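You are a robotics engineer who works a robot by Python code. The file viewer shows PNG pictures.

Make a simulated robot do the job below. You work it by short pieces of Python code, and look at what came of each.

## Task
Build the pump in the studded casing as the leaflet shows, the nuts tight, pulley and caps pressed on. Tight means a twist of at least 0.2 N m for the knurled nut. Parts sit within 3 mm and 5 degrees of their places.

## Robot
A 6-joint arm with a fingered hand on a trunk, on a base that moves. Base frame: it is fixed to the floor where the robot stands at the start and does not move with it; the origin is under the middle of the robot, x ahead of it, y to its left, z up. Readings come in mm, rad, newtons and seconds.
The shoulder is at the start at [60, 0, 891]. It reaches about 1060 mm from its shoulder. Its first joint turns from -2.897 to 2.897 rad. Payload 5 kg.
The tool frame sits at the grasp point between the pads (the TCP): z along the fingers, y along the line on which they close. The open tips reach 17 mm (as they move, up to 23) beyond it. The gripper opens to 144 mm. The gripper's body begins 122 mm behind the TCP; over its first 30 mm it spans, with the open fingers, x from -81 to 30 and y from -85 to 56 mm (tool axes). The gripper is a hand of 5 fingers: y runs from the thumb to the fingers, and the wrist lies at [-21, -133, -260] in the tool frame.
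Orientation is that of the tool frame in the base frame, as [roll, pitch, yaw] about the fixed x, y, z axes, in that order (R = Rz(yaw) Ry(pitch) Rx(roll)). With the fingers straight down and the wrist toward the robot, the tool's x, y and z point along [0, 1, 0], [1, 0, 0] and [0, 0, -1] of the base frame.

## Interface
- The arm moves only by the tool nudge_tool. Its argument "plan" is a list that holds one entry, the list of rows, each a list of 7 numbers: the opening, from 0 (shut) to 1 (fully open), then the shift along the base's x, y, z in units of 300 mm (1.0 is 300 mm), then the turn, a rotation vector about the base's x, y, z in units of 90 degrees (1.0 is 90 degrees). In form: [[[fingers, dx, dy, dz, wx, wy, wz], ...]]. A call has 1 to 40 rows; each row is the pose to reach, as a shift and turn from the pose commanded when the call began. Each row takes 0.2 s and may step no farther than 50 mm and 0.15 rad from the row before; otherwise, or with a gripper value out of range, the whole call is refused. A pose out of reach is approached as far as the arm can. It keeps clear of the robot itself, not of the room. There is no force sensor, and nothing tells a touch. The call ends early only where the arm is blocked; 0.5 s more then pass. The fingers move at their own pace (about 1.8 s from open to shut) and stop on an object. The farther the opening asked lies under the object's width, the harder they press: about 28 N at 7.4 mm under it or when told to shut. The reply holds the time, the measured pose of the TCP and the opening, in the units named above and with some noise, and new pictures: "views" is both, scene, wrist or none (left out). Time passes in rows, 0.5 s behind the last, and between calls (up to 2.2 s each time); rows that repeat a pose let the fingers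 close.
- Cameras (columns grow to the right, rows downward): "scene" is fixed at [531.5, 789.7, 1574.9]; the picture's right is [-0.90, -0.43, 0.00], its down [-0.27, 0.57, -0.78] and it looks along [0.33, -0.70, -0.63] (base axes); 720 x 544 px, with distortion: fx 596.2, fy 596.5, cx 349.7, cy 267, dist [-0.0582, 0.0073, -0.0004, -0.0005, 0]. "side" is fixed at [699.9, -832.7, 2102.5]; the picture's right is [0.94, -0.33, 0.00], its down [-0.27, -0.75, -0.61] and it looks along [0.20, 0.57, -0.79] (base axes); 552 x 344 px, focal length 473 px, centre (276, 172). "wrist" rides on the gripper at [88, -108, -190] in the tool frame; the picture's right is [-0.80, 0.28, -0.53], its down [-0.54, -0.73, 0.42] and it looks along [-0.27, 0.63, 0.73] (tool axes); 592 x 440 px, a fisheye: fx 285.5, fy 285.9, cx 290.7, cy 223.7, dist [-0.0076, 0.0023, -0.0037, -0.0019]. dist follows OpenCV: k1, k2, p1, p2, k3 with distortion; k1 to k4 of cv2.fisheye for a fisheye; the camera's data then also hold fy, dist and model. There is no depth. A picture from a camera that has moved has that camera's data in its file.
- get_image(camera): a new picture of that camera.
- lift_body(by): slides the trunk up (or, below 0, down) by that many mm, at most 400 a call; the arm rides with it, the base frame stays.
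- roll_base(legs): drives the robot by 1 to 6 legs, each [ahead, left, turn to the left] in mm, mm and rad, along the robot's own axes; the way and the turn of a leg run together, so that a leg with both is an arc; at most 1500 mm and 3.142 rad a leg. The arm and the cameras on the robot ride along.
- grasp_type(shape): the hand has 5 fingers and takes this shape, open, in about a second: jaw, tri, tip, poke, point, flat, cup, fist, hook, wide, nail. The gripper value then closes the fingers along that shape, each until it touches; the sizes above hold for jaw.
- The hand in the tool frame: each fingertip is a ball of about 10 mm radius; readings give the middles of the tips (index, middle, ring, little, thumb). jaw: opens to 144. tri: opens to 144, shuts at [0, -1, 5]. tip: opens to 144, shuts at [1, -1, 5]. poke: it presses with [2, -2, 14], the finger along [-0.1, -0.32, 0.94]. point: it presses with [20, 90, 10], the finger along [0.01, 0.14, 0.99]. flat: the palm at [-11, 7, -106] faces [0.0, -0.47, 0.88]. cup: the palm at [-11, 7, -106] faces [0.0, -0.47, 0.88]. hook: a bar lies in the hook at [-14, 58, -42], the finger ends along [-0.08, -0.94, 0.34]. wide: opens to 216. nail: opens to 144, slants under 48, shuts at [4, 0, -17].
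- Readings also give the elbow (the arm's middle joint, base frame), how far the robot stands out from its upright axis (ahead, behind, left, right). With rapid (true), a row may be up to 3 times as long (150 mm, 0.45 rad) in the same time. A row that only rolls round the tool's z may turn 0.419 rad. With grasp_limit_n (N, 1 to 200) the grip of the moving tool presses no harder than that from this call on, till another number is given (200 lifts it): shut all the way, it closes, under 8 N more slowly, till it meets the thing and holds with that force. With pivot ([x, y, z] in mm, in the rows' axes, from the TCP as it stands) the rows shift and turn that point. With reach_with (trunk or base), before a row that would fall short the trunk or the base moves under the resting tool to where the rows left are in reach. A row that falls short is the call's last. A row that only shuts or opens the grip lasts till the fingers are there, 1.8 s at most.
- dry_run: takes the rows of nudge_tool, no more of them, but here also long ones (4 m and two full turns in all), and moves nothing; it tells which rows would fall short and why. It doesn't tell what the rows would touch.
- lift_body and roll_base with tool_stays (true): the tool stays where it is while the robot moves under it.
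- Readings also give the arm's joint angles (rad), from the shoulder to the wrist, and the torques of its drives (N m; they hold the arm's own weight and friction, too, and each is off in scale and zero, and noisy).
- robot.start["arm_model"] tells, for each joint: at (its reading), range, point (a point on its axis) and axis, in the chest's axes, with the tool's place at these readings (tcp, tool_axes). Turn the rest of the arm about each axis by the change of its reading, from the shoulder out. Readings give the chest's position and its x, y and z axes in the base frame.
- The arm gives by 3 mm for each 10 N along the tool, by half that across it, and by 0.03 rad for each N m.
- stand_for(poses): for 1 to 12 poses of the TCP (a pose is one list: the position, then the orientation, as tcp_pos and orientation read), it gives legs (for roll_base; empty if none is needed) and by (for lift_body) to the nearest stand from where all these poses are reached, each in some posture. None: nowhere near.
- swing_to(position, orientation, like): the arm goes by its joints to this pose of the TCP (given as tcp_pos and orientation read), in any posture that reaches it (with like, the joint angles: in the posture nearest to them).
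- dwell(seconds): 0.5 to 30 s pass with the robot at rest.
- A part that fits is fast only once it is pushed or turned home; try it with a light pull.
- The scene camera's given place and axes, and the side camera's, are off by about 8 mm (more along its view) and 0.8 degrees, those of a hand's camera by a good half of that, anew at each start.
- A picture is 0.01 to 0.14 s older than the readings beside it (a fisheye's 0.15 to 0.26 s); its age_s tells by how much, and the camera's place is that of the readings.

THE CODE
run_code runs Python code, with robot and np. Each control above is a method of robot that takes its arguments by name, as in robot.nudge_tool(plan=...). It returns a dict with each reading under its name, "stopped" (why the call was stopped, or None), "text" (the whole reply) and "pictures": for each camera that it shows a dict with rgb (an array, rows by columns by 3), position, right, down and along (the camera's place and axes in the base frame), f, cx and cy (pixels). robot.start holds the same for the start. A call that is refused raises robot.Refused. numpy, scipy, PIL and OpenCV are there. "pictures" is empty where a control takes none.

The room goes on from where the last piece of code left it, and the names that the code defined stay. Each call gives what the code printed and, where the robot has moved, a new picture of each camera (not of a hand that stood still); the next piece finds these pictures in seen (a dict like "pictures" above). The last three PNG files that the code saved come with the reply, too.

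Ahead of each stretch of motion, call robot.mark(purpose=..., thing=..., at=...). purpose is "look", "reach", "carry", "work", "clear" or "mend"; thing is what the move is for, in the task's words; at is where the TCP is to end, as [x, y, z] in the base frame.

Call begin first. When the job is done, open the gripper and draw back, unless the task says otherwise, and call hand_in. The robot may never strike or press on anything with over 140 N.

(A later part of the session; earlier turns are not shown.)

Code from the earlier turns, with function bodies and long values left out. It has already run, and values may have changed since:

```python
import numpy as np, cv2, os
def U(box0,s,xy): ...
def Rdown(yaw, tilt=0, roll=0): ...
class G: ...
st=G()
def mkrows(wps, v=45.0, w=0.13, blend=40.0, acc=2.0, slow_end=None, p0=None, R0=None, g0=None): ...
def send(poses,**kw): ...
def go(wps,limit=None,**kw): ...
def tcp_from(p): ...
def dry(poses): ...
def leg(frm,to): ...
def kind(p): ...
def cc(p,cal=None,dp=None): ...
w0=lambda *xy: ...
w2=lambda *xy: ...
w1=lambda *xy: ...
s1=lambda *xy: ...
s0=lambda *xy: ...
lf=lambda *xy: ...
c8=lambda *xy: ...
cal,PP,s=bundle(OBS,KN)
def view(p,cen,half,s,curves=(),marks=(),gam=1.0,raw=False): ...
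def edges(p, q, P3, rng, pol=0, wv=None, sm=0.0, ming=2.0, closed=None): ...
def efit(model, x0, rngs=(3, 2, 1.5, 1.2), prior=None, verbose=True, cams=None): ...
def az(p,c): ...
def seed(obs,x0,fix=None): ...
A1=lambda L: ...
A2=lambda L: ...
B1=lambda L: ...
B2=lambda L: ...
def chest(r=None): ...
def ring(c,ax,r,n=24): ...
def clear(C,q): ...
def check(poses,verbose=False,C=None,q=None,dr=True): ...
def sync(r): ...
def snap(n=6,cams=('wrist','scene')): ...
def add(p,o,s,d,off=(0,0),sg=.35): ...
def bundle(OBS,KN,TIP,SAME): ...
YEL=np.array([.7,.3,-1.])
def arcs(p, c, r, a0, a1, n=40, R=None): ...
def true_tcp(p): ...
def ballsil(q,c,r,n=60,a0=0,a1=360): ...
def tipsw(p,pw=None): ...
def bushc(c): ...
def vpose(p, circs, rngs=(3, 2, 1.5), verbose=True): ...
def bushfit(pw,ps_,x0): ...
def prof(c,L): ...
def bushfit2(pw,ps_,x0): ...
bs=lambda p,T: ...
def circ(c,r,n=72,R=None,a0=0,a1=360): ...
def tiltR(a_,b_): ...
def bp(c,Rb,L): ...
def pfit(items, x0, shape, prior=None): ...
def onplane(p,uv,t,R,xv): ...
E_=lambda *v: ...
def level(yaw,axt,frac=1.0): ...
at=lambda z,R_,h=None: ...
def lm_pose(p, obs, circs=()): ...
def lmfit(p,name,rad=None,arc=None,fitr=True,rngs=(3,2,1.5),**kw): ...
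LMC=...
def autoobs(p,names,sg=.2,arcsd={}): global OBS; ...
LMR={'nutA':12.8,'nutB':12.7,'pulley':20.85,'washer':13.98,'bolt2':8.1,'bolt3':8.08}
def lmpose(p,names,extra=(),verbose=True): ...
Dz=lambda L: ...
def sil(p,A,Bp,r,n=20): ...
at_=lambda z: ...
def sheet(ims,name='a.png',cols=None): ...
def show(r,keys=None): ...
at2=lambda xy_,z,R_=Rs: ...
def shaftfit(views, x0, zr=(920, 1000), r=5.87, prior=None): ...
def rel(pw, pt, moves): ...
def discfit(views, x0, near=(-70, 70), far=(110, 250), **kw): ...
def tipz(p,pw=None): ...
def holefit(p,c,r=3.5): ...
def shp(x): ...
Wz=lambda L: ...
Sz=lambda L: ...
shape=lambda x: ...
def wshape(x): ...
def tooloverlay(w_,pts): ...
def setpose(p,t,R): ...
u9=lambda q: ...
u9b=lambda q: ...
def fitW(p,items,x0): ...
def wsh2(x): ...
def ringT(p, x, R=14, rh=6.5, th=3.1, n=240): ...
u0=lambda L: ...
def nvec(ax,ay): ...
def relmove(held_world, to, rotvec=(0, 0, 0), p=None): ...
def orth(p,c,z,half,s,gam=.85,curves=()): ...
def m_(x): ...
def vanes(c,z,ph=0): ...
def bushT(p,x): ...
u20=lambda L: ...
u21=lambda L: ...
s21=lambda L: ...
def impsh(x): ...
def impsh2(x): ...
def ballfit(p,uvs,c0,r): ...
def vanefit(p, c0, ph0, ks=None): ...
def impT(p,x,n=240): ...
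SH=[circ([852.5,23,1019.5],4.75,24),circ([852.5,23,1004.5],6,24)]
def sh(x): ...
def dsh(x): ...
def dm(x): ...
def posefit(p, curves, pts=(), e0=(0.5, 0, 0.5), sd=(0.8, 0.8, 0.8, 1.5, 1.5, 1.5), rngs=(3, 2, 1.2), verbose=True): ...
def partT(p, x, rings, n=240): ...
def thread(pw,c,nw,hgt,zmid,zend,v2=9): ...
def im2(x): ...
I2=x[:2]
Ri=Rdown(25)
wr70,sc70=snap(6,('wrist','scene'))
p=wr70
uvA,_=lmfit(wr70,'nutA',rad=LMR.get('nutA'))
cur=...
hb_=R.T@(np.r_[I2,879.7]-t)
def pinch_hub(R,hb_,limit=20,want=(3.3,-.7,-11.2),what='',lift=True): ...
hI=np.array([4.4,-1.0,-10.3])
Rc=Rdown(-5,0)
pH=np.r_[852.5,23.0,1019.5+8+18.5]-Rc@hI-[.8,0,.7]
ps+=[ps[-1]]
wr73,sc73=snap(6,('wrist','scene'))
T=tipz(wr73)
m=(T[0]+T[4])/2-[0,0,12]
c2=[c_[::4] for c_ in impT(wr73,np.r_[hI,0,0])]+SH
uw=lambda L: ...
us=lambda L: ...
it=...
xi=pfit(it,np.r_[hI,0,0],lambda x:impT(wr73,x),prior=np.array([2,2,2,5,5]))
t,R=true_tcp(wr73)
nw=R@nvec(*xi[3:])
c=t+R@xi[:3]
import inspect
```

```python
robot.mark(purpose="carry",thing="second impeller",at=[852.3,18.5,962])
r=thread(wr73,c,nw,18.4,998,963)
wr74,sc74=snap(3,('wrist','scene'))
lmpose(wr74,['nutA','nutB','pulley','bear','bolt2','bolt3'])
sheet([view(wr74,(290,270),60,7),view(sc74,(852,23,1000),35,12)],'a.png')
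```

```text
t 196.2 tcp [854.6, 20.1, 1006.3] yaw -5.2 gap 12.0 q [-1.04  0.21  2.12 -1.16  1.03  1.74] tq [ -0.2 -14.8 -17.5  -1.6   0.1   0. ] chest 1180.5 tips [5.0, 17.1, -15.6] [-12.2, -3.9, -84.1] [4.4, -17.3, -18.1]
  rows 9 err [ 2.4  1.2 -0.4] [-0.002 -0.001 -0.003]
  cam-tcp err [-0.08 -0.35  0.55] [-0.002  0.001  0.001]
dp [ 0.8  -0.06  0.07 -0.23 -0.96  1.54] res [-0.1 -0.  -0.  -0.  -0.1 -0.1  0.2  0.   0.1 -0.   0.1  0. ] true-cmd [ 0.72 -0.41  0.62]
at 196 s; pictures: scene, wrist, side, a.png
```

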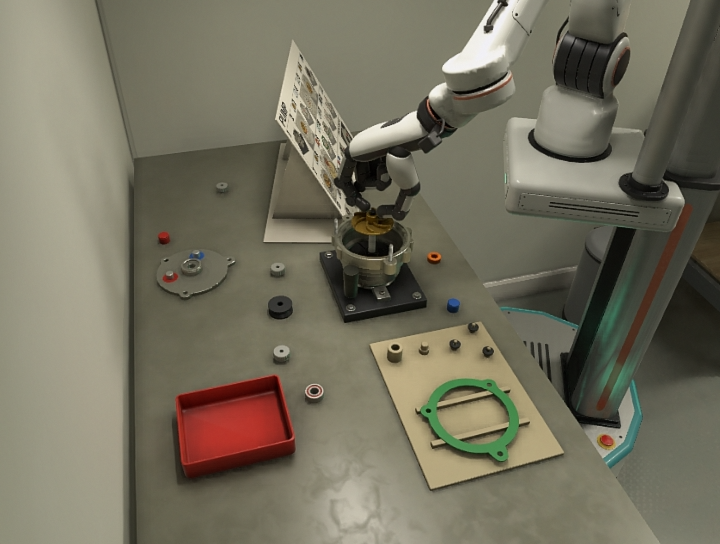

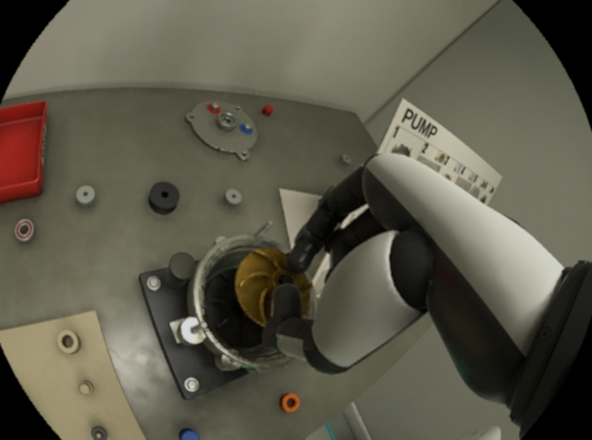

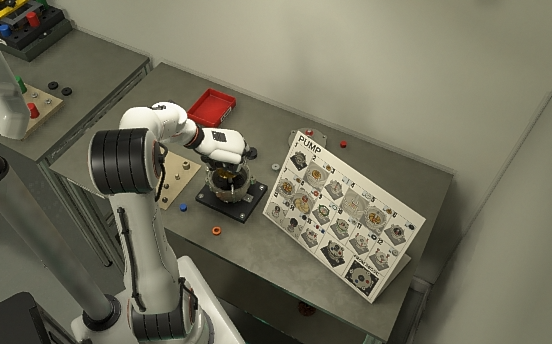

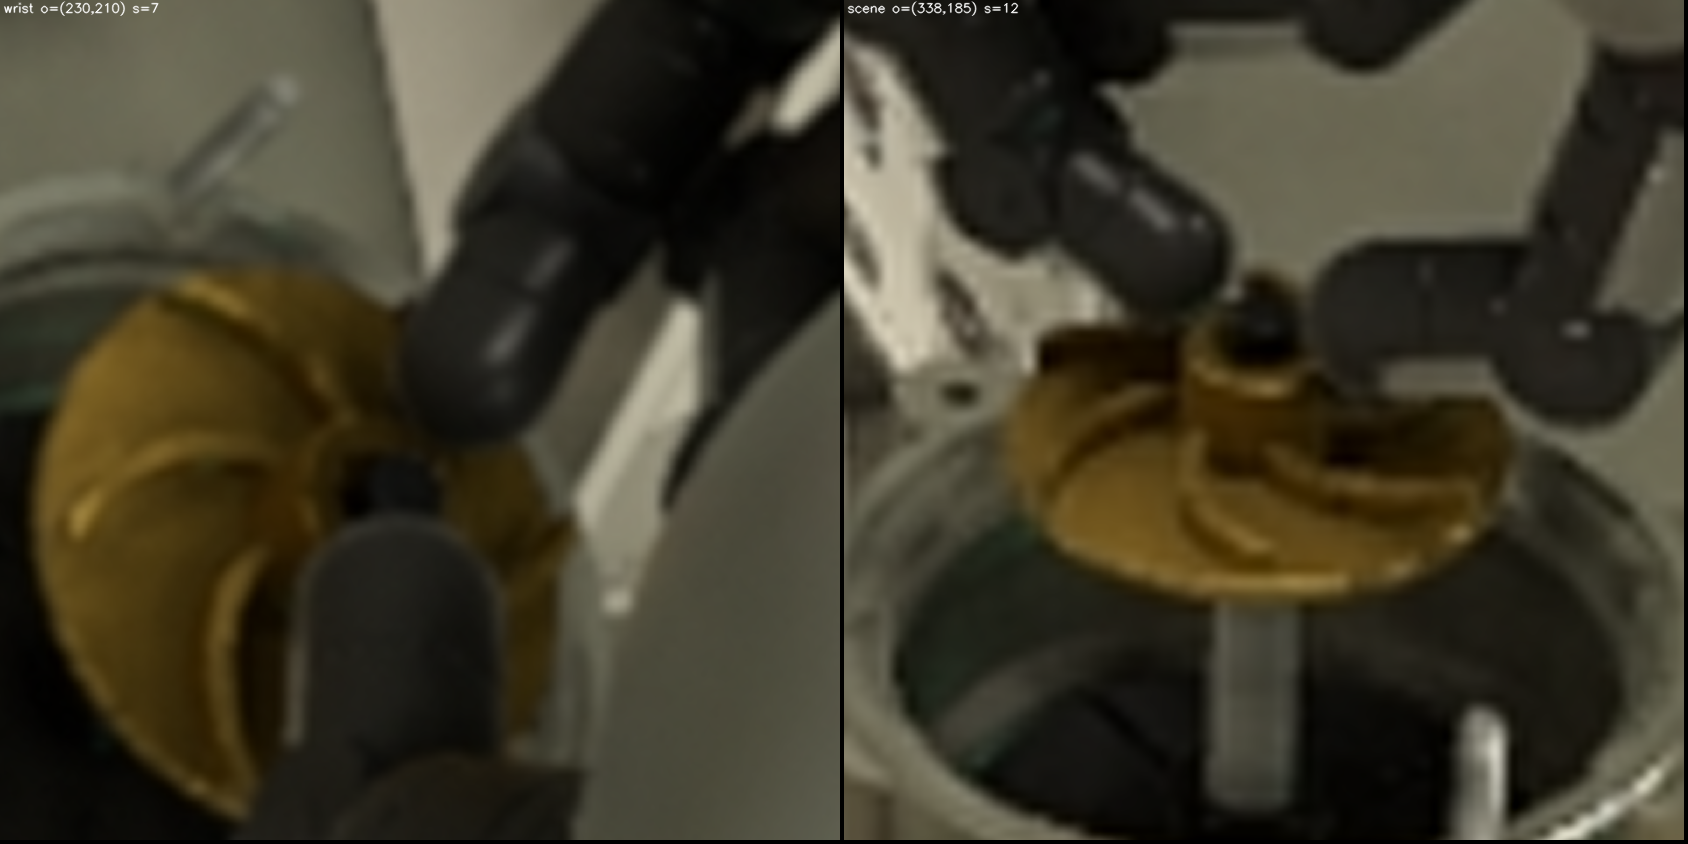

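```python
pL=st.p.copy(); pL[2]=962; Rr=st.R.copy()
r=send(mkrows([(pL,Rr,0)],v=10,acc=1.5))
print(r['tcp_pos'])
if abs(r['tcp_pos'][2]-962)<2.8:
    robot.mark(purpose="clear",thing="second impeller",at=list(pL+[0,0,70]))
    ps=[(pL,Rr,26)]*2+mkrows([(pL+[0,0,70],Rr,30)],v=25,acc=1.5,g0=26)
    r=send(ps)
wr75,sc75=snap(3,('wrist','scene'))
sheet([view(wr75,(852,23,950),60,7),view(sc75,(852,23,960),45,9)],'a.png')
for yaw in (-60,-40,-20,-5,10,25):
    print(yaw); 
    try: check(mkrows([((800,-60,1030),Rdown(yaw),30),((770.9,-91.9,920),Rdown(yaw),30),((770.9,-91.9,861),Rdown(yaw),30)]))
    except Exception as e: print(e)
```

```text
t 197.6 tcp [852.7, 17.4, 962.6] yaw -5.2 gap 12.0 q [-1.05  0.29  2.14 -1.21  0.96  1.87] tq [ -0.  -16.4 -16.1  -1.6   0.3  -0. ] chest 1180.5 tips [5.0, 17.1, -15.6] [-12.2, -3.9, -84.1] [4.4, -17.3, -18.1]
  rows 6 err [ 0.5 -1.5  0.6] [-0.002 -0.001 -0.003]
[852.7, 17.4, 962.6]
t 200.3 tcp [851.5, 18.2, 1033.2] yaw -5.2 gap 28.2 q [-1.05  0.16  2.1  -1.14  1.08  1.66] tq [ -0.1 -13.3 -17.9  -1.6   0.   -0.2] chest 1180.5 tips [3.8, 25.1, -14.9] [-12.3, -4.5, -67.4] [2.9, -25.9, -18.7]
  rows 7 err [-0.7 -0.7  1.2] [-0.    -0.001 -0.003]
  cam-tcp err [-1.14  0.68  0.01] [-0.002  0.001  0.002]
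-60
n 13 min clear [240  92 363] max dq 0.12 min|q6| 1.1 q end [-1.11  0.53  0.    2.12 -0.81  1.24  2.44]
every row is in reach
-40
n 11 min clear [256  93 364] max dq 0.12 min|q6| 1.09 q end [-1.17  0.47  0.    2.25 -0.98  1.09  2.4 ]
every row is in reach
-20
n 8 min clear [264  86 370] max dq 0.16 min|q6| 0.93 q end [-1.2   0.4   0.    2.38 -1.2   0.93  2.4 ]
every row is in reach
-5
n 8 min clear [266  83 370] max dq 0.2 min|q6| 0.81 q end [-1.2   0.34  0.    2.49 -1.42  0.81  2.44]
every row is in reach
10
    [778. -84. 947.] [-1.14  0.01  2.57 -1.35  0.78  2.  ] 0.004 (298, 102, 475)
    [771. -91. 905.] [-1.16  0.15  2.57 -1.48  0.74  2.21] 0.026 (282, 89, 481)
    [771. -92. 872.] [-1.16  0.27  2.57 -1.63  0.72  2.41] 0.019 (268, 83, 483)
    [771. -92. 861.] [-1.16  0.31  2.57 -1.69  0.71  2.49] 0.014 (263, 81, 484)
n 8 min clear [263  81 369] max dq 0.22 min|q6| 0.71 q end [-1.16  0.31  0.    2.57 -1.69  0.71  2.49]
would fall short: row 6, 7, 8 (row 6: joint 3 at its end (1 is at the shoulder); short by 44.0 mm and 0.0 rad; the last pose is in reach with the trunk moved by -150.0 mm; with reach_with the robot looks for a place from which the rows are in reach)
25
    [787. -74. 983.] [-1.04 -0.12  2.57 -1.27  0.63  1.65] 0.027 (297, 112, 450)
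    [777. -85. 944.] [-1.07  0.    2.57 -1.39  0.61  1.84] 0.074 (284, 101, 454)
    [771. -91. 903.] [-1.09  0.15  2.57 -1.6   0.59  2.11] 0.095 (267, 89, 459)
    [771. -92. 871.] [-1.09  0.26  2.57 -1.82  0.59  2.36] 0.089 (253, 83, 461)
    [771. -92. 861.] [-1.09  0.3   2.57 -1.89  0.6   2.44] 0.084 (248, 79, 462)
n 10 min clear [248  79 364] max dq 0.27 min|q6| 0.59 q end [-1.09  0.3   0.    2.57 -1.89  0.6   2.44]
would fall short: row 6, 7, 8, 9, 10 (row 6: joint 3 at its end (1 is at the shoulder); short by 15.0 mm and 0.017 rad; the last pose is in reach with the trunk moved by -250.0 mm; with reach_with the robot looks for a place from which the rows are in reach)
at 200 s; pictures: scene, wrist, side, a.png
```

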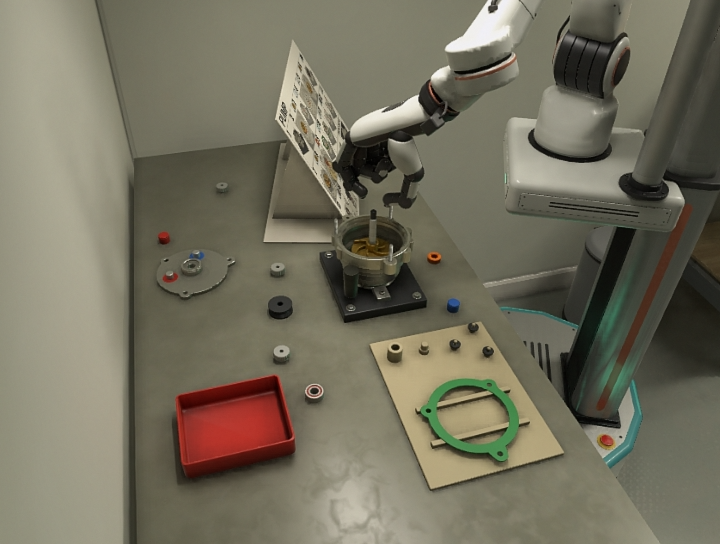

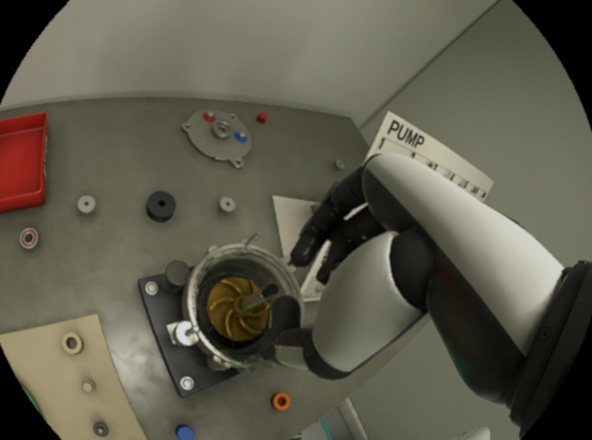

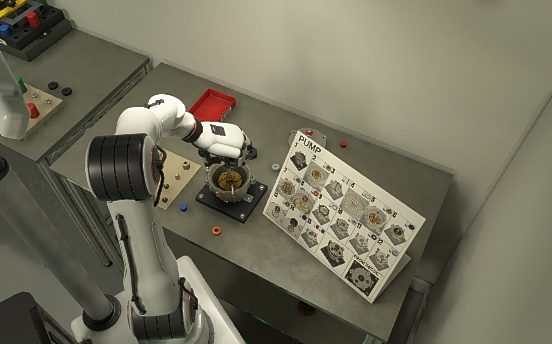

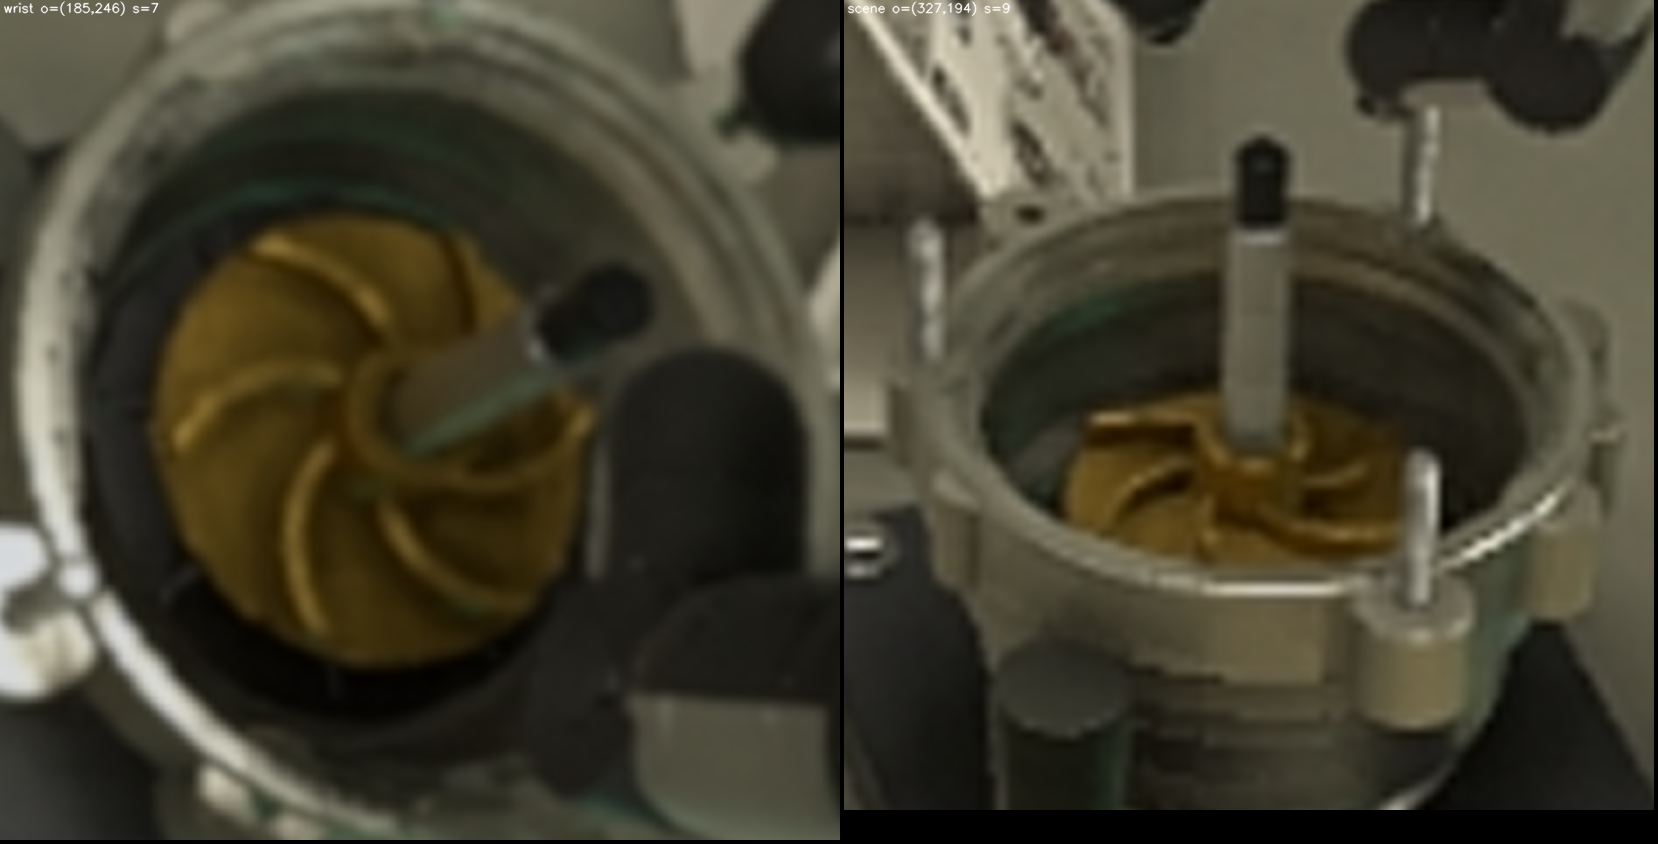

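```python
lmpose(wr75,['nutA','nutB','pulley','bear','bolt2','bolt3'])
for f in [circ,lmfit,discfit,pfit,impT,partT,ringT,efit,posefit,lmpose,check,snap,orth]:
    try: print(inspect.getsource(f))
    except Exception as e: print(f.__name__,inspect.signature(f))
print(PP)
```

```text
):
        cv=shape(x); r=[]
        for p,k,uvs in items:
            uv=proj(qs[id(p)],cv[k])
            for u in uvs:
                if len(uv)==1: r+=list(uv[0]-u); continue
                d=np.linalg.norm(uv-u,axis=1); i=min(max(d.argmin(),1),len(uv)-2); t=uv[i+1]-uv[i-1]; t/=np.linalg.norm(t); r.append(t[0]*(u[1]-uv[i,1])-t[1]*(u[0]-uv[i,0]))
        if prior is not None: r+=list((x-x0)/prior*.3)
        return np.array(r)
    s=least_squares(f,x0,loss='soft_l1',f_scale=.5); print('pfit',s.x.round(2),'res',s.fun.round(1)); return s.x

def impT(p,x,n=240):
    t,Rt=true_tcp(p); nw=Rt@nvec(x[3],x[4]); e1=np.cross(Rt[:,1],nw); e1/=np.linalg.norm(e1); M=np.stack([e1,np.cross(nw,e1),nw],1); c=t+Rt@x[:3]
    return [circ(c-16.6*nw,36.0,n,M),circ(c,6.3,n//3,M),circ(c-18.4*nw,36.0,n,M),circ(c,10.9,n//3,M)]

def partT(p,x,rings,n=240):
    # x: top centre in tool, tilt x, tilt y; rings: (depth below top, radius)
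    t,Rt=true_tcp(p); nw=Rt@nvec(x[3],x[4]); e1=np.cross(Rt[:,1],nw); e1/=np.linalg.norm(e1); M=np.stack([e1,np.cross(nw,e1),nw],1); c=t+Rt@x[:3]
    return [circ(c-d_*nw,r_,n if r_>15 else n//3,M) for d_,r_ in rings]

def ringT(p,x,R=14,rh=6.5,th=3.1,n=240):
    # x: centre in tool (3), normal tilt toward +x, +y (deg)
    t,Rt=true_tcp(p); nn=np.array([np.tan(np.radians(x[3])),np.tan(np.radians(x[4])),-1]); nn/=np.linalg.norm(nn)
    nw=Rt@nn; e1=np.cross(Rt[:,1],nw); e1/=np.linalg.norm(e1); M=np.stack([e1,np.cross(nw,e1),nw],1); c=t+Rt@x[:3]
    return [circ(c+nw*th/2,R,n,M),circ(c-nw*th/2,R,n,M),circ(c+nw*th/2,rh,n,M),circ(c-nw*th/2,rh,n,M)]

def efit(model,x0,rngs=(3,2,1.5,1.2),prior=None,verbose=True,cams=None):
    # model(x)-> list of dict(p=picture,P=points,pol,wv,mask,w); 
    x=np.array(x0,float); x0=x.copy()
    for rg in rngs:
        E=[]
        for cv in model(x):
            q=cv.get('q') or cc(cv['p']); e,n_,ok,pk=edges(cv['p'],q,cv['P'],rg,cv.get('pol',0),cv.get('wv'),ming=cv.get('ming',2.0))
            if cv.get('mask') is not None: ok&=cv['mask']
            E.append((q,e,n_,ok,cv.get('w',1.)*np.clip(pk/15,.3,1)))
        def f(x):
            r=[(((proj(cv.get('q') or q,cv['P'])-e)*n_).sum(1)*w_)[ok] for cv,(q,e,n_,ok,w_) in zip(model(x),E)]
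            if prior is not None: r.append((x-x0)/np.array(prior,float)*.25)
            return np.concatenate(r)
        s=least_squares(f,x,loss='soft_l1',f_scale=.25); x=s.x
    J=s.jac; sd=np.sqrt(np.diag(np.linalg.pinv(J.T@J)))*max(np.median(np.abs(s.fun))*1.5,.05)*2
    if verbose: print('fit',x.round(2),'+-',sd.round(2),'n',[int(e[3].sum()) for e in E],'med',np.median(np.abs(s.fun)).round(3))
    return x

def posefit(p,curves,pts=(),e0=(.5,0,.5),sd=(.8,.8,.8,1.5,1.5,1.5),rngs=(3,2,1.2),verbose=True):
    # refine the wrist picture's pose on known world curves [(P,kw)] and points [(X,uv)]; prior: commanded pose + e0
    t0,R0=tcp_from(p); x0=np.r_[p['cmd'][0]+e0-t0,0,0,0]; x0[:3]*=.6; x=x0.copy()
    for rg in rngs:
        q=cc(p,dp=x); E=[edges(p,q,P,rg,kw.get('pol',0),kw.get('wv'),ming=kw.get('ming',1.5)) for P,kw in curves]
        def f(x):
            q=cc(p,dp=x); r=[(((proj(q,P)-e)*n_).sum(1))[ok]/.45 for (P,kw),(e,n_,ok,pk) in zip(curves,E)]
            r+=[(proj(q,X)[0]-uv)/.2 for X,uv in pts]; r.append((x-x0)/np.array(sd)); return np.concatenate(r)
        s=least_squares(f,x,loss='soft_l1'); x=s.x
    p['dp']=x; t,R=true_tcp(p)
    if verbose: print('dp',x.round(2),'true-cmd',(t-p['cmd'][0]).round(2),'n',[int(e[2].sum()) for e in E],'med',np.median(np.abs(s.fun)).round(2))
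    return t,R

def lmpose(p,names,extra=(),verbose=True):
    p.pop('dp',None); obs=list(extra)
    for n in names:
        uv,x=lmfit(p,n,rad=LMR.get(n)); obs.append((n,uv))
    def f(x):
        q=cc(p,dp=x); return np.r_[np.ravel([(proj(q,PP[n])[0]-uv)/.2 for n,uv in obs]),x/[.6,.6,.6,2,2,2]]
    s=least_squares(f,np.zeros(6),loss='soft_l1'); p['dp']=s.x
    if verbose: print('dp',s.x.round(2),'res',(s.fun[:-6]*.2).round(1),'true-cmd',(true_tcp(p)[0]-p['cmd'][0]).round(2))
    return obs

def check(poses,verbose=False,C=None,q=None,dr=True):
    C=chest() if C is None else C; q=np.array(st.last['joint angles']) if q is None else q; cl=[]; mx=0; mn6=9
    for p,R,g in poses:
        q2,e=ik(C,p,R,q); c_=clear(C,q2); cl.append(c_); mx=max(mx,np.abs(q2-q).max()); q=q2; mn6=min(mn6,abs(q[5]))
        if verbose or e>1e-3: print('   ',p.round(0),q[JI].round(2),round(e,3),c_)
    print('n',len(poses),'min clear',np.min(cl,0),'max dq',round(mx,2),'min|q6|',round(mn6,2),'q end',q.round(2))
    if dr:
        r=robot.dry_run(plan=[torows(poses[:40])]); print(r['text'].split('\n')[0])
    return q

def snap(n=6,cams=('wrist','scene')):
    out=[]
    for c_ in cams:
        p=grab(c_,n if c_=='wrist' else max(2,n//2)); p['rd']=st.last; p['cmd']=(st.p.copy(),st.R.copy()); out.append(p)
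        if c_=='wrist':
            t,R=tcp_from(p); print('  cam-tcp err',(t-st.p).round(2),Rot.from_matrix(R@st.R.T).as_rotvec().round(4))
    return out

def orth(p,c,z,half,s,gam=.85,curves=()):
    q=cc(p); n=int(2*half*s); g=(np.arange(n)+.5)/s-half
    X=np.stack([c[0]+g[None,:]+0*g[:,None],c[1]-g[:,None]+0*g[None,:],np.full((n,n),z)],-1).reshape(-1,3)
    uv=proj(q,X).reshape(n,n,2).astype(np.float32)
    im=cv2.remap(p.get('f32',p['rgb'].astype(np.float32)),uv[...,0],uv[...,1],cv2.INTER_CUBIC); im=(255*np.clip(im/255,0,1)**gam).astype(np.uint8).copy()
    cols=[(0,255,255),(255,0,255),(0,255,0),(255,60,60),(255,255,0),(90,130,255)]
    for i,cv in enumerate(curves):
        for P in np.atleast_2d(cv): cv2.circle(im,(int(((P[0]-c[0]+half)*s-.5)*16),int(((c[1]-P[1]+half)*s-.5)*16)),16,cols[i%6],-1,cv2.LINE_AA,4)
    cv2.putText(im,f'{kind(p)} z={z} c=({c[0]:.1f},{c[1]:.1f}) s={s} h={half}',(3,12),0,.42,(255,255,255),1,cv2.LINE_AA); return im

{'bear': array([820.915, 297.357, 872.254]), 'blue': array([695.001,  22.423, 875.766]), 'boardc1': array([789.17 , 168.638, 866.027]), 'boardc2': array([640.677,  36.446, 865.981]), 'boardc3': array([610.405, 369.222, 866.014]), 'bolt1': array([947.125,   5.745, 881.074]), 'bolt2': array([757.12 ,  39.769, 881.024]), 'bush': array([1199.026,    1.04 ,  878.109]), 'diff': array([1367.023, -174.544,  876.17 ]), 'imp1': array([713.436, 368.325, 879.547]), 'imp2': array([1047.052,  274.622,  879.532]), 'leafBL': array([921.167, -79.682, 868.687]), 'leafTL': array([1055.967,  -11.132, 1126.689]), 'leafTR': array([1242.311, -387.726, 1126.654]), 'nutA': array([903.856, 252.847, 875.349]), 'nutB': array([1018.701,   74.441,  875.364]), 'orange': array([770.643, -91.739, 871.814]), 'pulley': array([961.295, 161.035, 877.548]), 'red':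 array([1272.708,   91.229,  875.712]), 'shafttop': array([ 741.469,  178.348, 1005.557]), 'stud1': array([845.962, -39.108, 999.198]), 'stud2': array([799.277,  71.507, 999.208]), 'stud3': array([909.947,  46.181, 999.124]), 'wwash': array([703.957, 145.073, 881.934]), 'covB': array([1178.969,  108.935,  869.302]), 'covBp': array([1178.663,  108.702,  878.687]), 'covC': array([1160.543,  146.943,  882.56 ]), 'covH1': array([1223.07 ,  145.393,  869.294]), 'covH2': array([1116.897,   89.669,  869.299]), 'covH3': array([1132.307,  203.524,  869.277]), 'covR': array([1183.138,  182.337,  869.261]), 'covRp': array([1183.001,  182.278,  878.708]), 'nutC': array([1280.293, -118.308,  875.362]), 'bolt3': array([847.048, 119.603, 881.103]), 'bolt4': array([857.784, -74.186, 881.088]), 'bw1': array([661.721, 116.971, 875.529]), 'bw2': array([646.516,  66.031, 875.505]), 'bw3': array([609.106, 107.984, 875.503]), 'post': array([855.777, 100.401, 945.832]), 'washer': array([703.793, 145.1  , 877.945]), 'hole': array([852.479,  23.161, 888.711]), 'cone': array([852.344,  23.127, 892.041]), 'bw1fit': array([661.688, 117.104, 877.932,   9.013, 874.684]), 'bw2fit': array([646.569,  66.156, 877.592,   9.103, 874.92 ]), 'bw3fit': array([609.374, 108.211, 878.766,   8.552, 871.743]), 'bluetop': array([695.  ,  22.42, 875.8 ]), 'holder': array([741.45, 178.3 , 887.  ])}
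at 200 s; pictures: none, as the robot has not moved
```

```python
cv=[circ([852.5,23.0,955.5],11,60),circ([852.5,23.0,939],36,160)]
o=PP['orange']
cv2_=[circ(o,12.5,60),circ([o[0],o[1],861],12.5,60),circ(o,6.5,40)]
sheet([view(wr75,(852,23,950),45,7,cv),view(sc75,(852,23,955),32,10,cv),view(wr75,o,18,16,cv2_),view(sc75,o,14,20,cv2_)],'a.png',2)
```

```text
at 200 s; pictures: a.png
```

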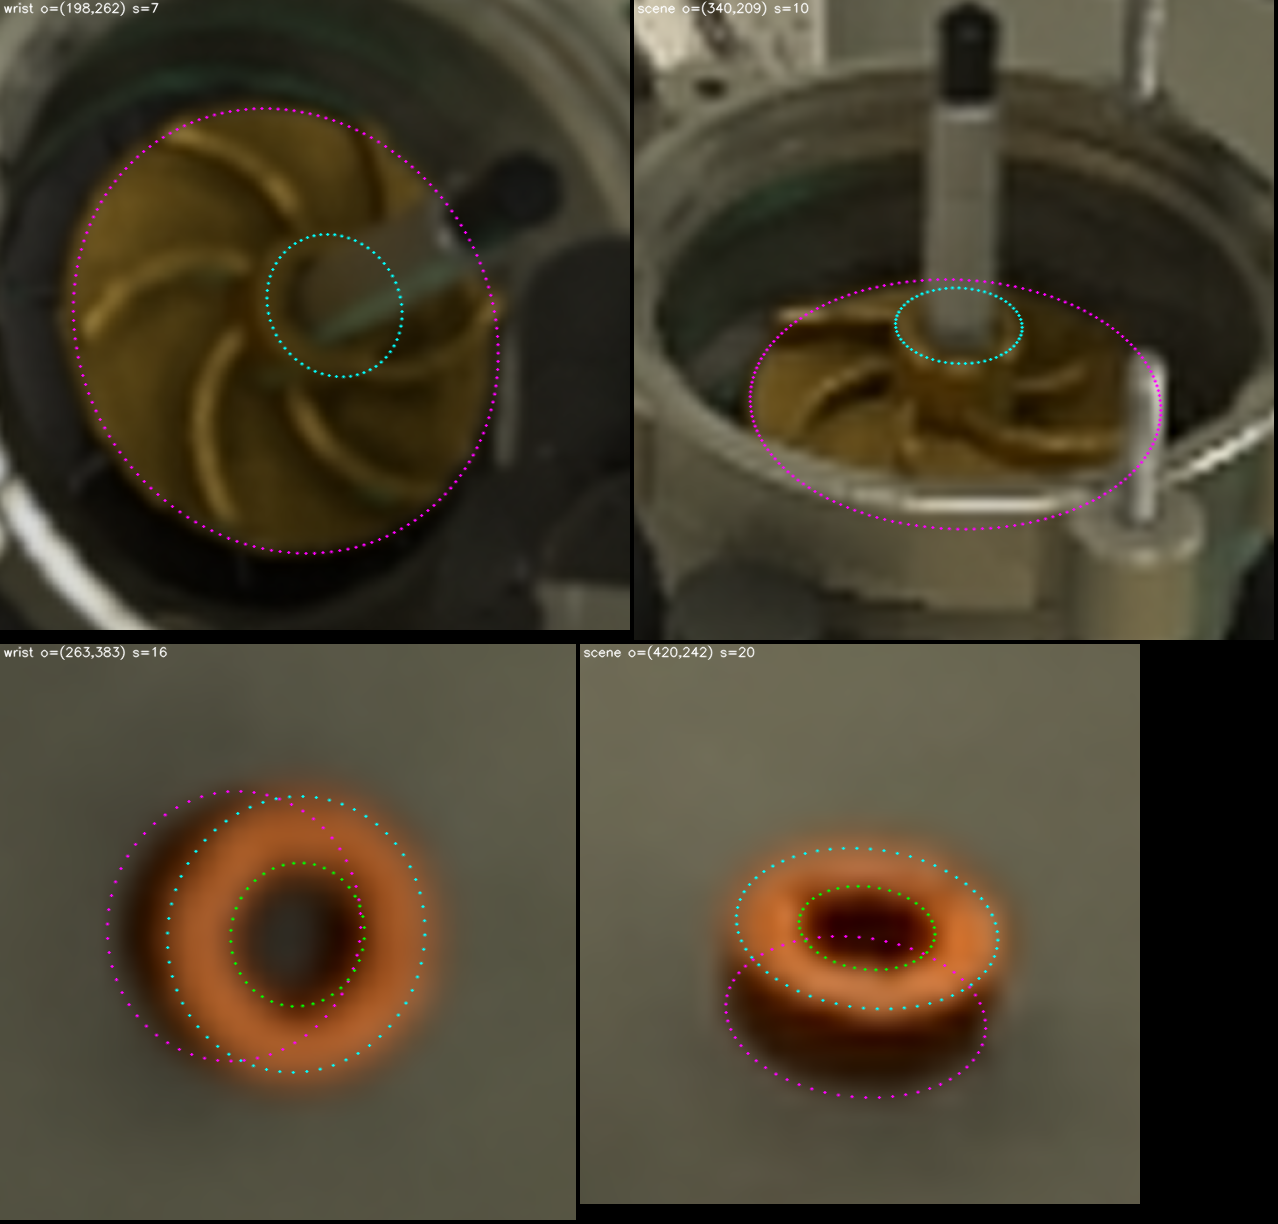

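```python
views=[wr75,wr74,wr73,sc75]
lmpose(wr73,['nutA','nutB','pulley','bear','bolt2','bolt3'])
OR=np.array([1.,0,-1.])
xs=efit(lambda x:[dict(p=p,P=circ([x[0],x[1],x[2]],x[3],40),wv=OR) for p in views]+[dict(p=p,P=circ([x[0],x[1],x[2]],x[4],24),wv=OR) for p in views],[770.7,-91.8,872,13,6.3],(2,1.5,1))
Rg=Rdown(-20)
seal=np.array([770.7,-91.8,872.])
want=np.array([3.3,-.7,-11.2])
pg=seal-Rg@want-[.6,-.3,.6]
ph=pg+[0,0,22]
robot.mark(purpose="reach",thing="orange seal",at=list(pg))
ps=mkrows([((pg[0]+4,pg[1]+6,1028),Rdown(-17),32),(ph,Rg,32)],v=38,blend=45,slow_end=(15,12))
check(ps); print(pg)
r=send(ps+[ps[-1]])
wr76,sc76=snap(4)
cv2_=[circ(seal,12.7,60),circ([seal[0],seal[1],861],12.7,60),circ(seal,6.3,40)]
sheet([view(wr76,seal,50,8,cv2_),view(sc76,seal,35,11,cv2_)],'a.png',2)
```

```text
dp [ 1.62  0.04 -0.07 -0.33 -1.35  1.61] res [-0.  -0.  -0.1 -0.  -0.1 -0.1  0.2  0.   0.1 -0.   0.   0. ] true-cmd [ 0.18 -0.96  1.66]
fit [770.42 -92.06 871.18  13.09   5.76] +- [0.06 0.24 0.37 0.05 0.07] n [40, 40, 40, 40, 24, 24, 24, 24] med 0.115
n 11 min clear [275  91 368] max dq 0.13 min|q6| 0.97 q end [-1.21  0.33  0.    2.4  -1.17  0.97  2.33]
every row is in reach
[769.629 -94.84  860.2  ]
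t 202.9 tcp [768.8, -93.5, 882.7] yaw -19.9 gap 31.7 q [-1.2   0.32  2.4  -1.16  0.97  2.33] tq [ -1.  -11.7 -10.1  -0.8   1.    0. ] chest 1180.5 tips [2.7, 26.2, -16.5] [-12.3, -4.5, -67.4] [4.2, -26.4, -18.8]
  rows 12 err [-0.8  1.3  0.5] [0.002 0.005 0.002]
  cam-tcp err [-0.25  1.81  0.66] [0.004 0.006 0.004]
at 203 s; pictures: scene, wrist, side, a.png
```

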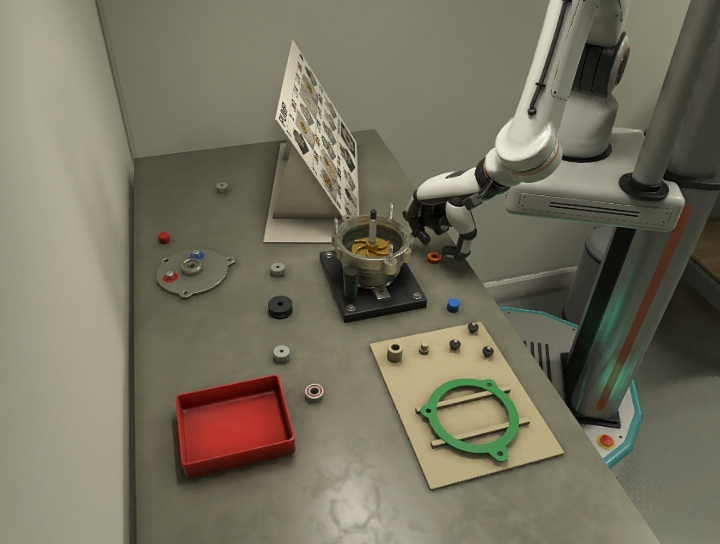

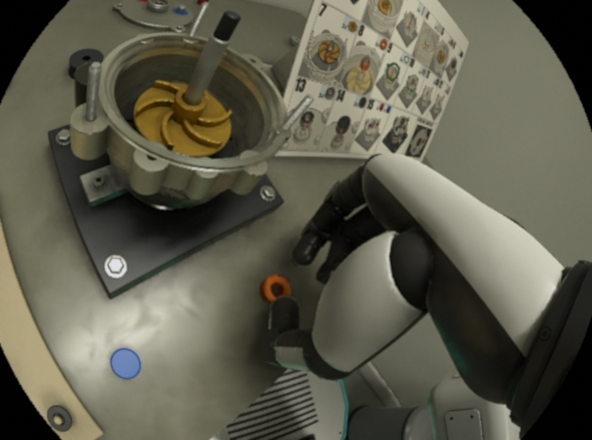

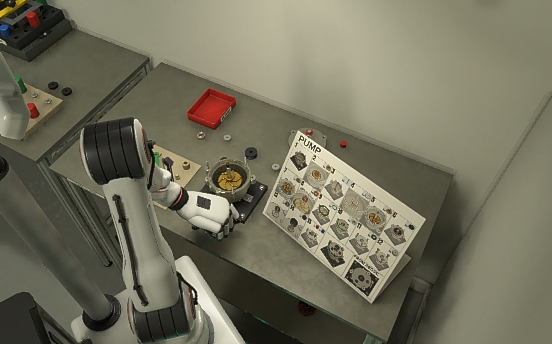

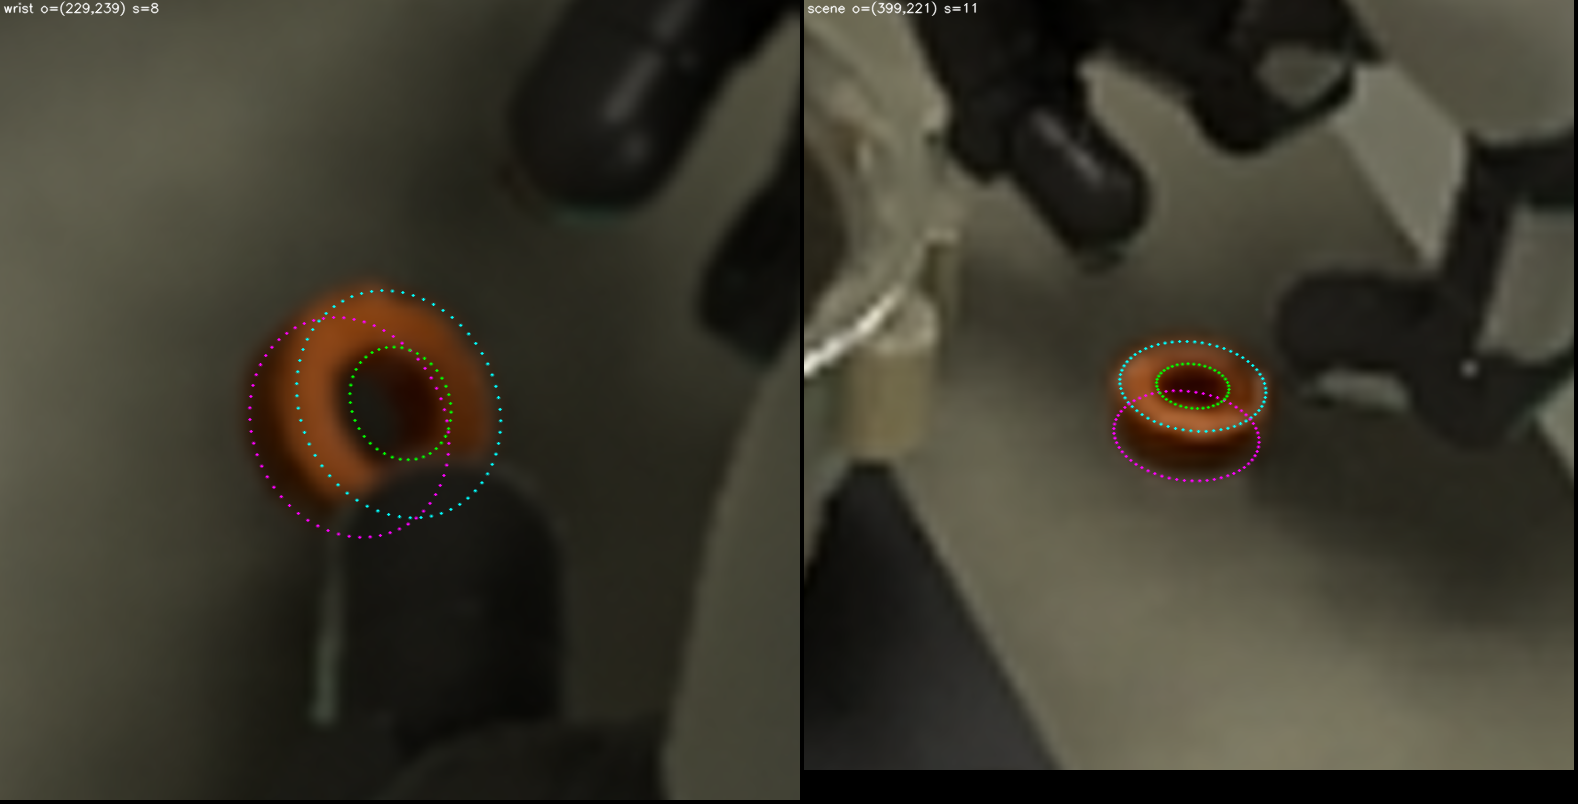

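```python
print(LMC.keys(),LMR)
wr76.pop('dp',None)
try:
    lmpose(wr76,['bolt2','bolt3','bolt4','blue'])
except Exception as e: print(e)
views=[wr75,wr74,sc75,sc76]
def mm(x):
    o=[dict(p=p,P=circ([x[0],x[1],x[2]],x[3],40),wv=OR) for p in views]+[dict(p=p,P=circ([x[0],x[1],x[2]],x[4],24),wv=OR) for p in views]
    return o
t,R=true_tcp(wr76)
cv=[circ([770.5,-92,871],12.7,60),circ([770.5,-92,861],12.7,60),circ([770.5,-92,871],6.2,40)]
sheet([view(wr76,seal,20,20,cv),view(sc76,seal,14,28,cv),view(wr76,(180,120),130,3.5,[circ([852.5,23,1004.5],6,30),circ([852.5,23,955.5],11,40),circ([852.5,23,966.5],64,200),circ([852.5,23,966.5],58.5,200)],marks=[PP['stud1'],PP['stud2'],PP['bolt3'],PP['bolt4'],PP['bolt2']])],'a.png',2)
```

```text
dict_keys(['nutA', 'nutB', 'pulley', 'washer', 'orange', 'bolt2', 'bolt3', 'post', 'hole', 'cone', 'bear', 'blue']) {'nutA': 12.8, 'nutB': 12.7, 'pulley': 20.85, 'washer': 13.98, 'bolt2': 8.1, 'bolt3': 8.08, 'bear': 13.5}
'bolt4'
at 203 s; pictures: a.png
```

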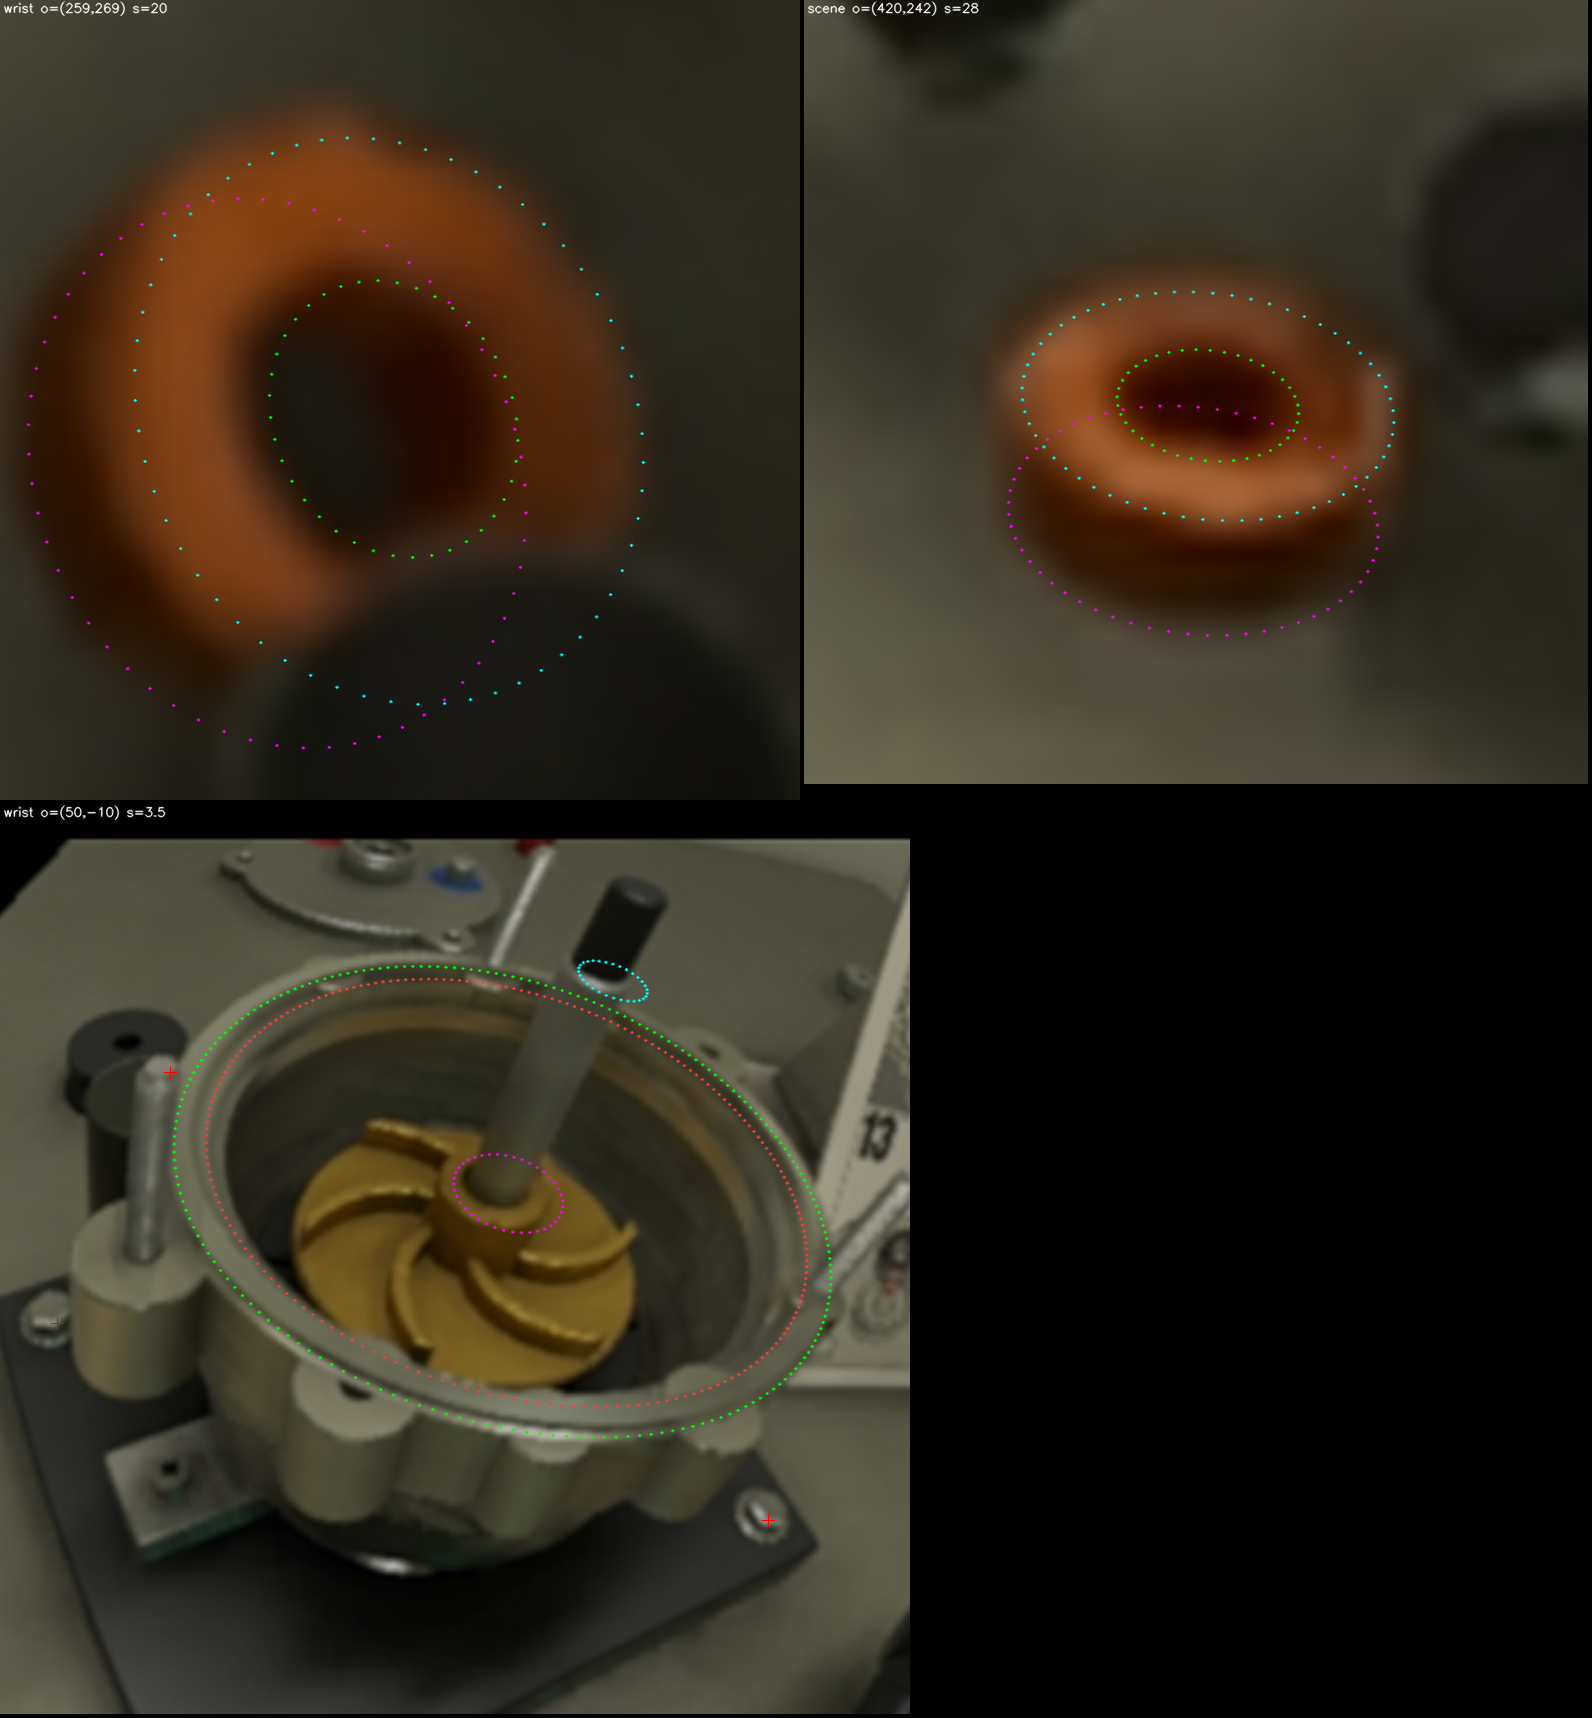

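```python
LMC['bolt4']=LMC['bolt3']; LMR['bolt4']=8.08
PP['tiptop']=np.array([852.5,23.0,1019.5]); PP['hub2']=np.array([852.5,23.0,955.5])
ex=[('stud2',U((50,-10),3.5,(158,267))),('tiptop',U((50,-10),3.5,(637,88))),('hub2',U((50,-10),3.5,(497,386))),('bolt3',U((50,-10),3.5,(46,516))),('bolt4',U((50,-10),3.5,(762,711)))]
lmpose(wr76,['bolt2','blue'],extra=ex)
t,R=true_tcp(wr76)
cv=[circ([770.5,-92,871],12.7,60),circ([770.5,-92,861],12.7,60),circ([770.5,-92,871],6.2,40)]
sheet([view(wr76,seal,20,20,cv),view(wr76,(180,120),130,3.5,[circ([852.5,23,1004.5],6,30),circ([852.5,23,955.5],11,40),circ([852.5,23,966.5],64,200),circ([852.5,23,966.5],58.5,200)],marks=[PP['stud1'],PP['stud2'],PP['bolt3'],PP['bolt4'],PP['bolt2']])],'a.png',2)
print(R.T@(np.array([770.5,-92,871])-t))
```

```text
dp [-0.16 -2.26 -0.11  1.02  1.79 -1.26] res [-1.5 -0.5  0.9  1.9 -0.1 -0.8  0.9  0.2 -0.2  0.3 -0.1  0.3  0.4 -0.6] true-cmd [-0.41 -0.45  0.55]
[ 3.515  0.197 11.753]
at 203 s; pictures: a.png
```

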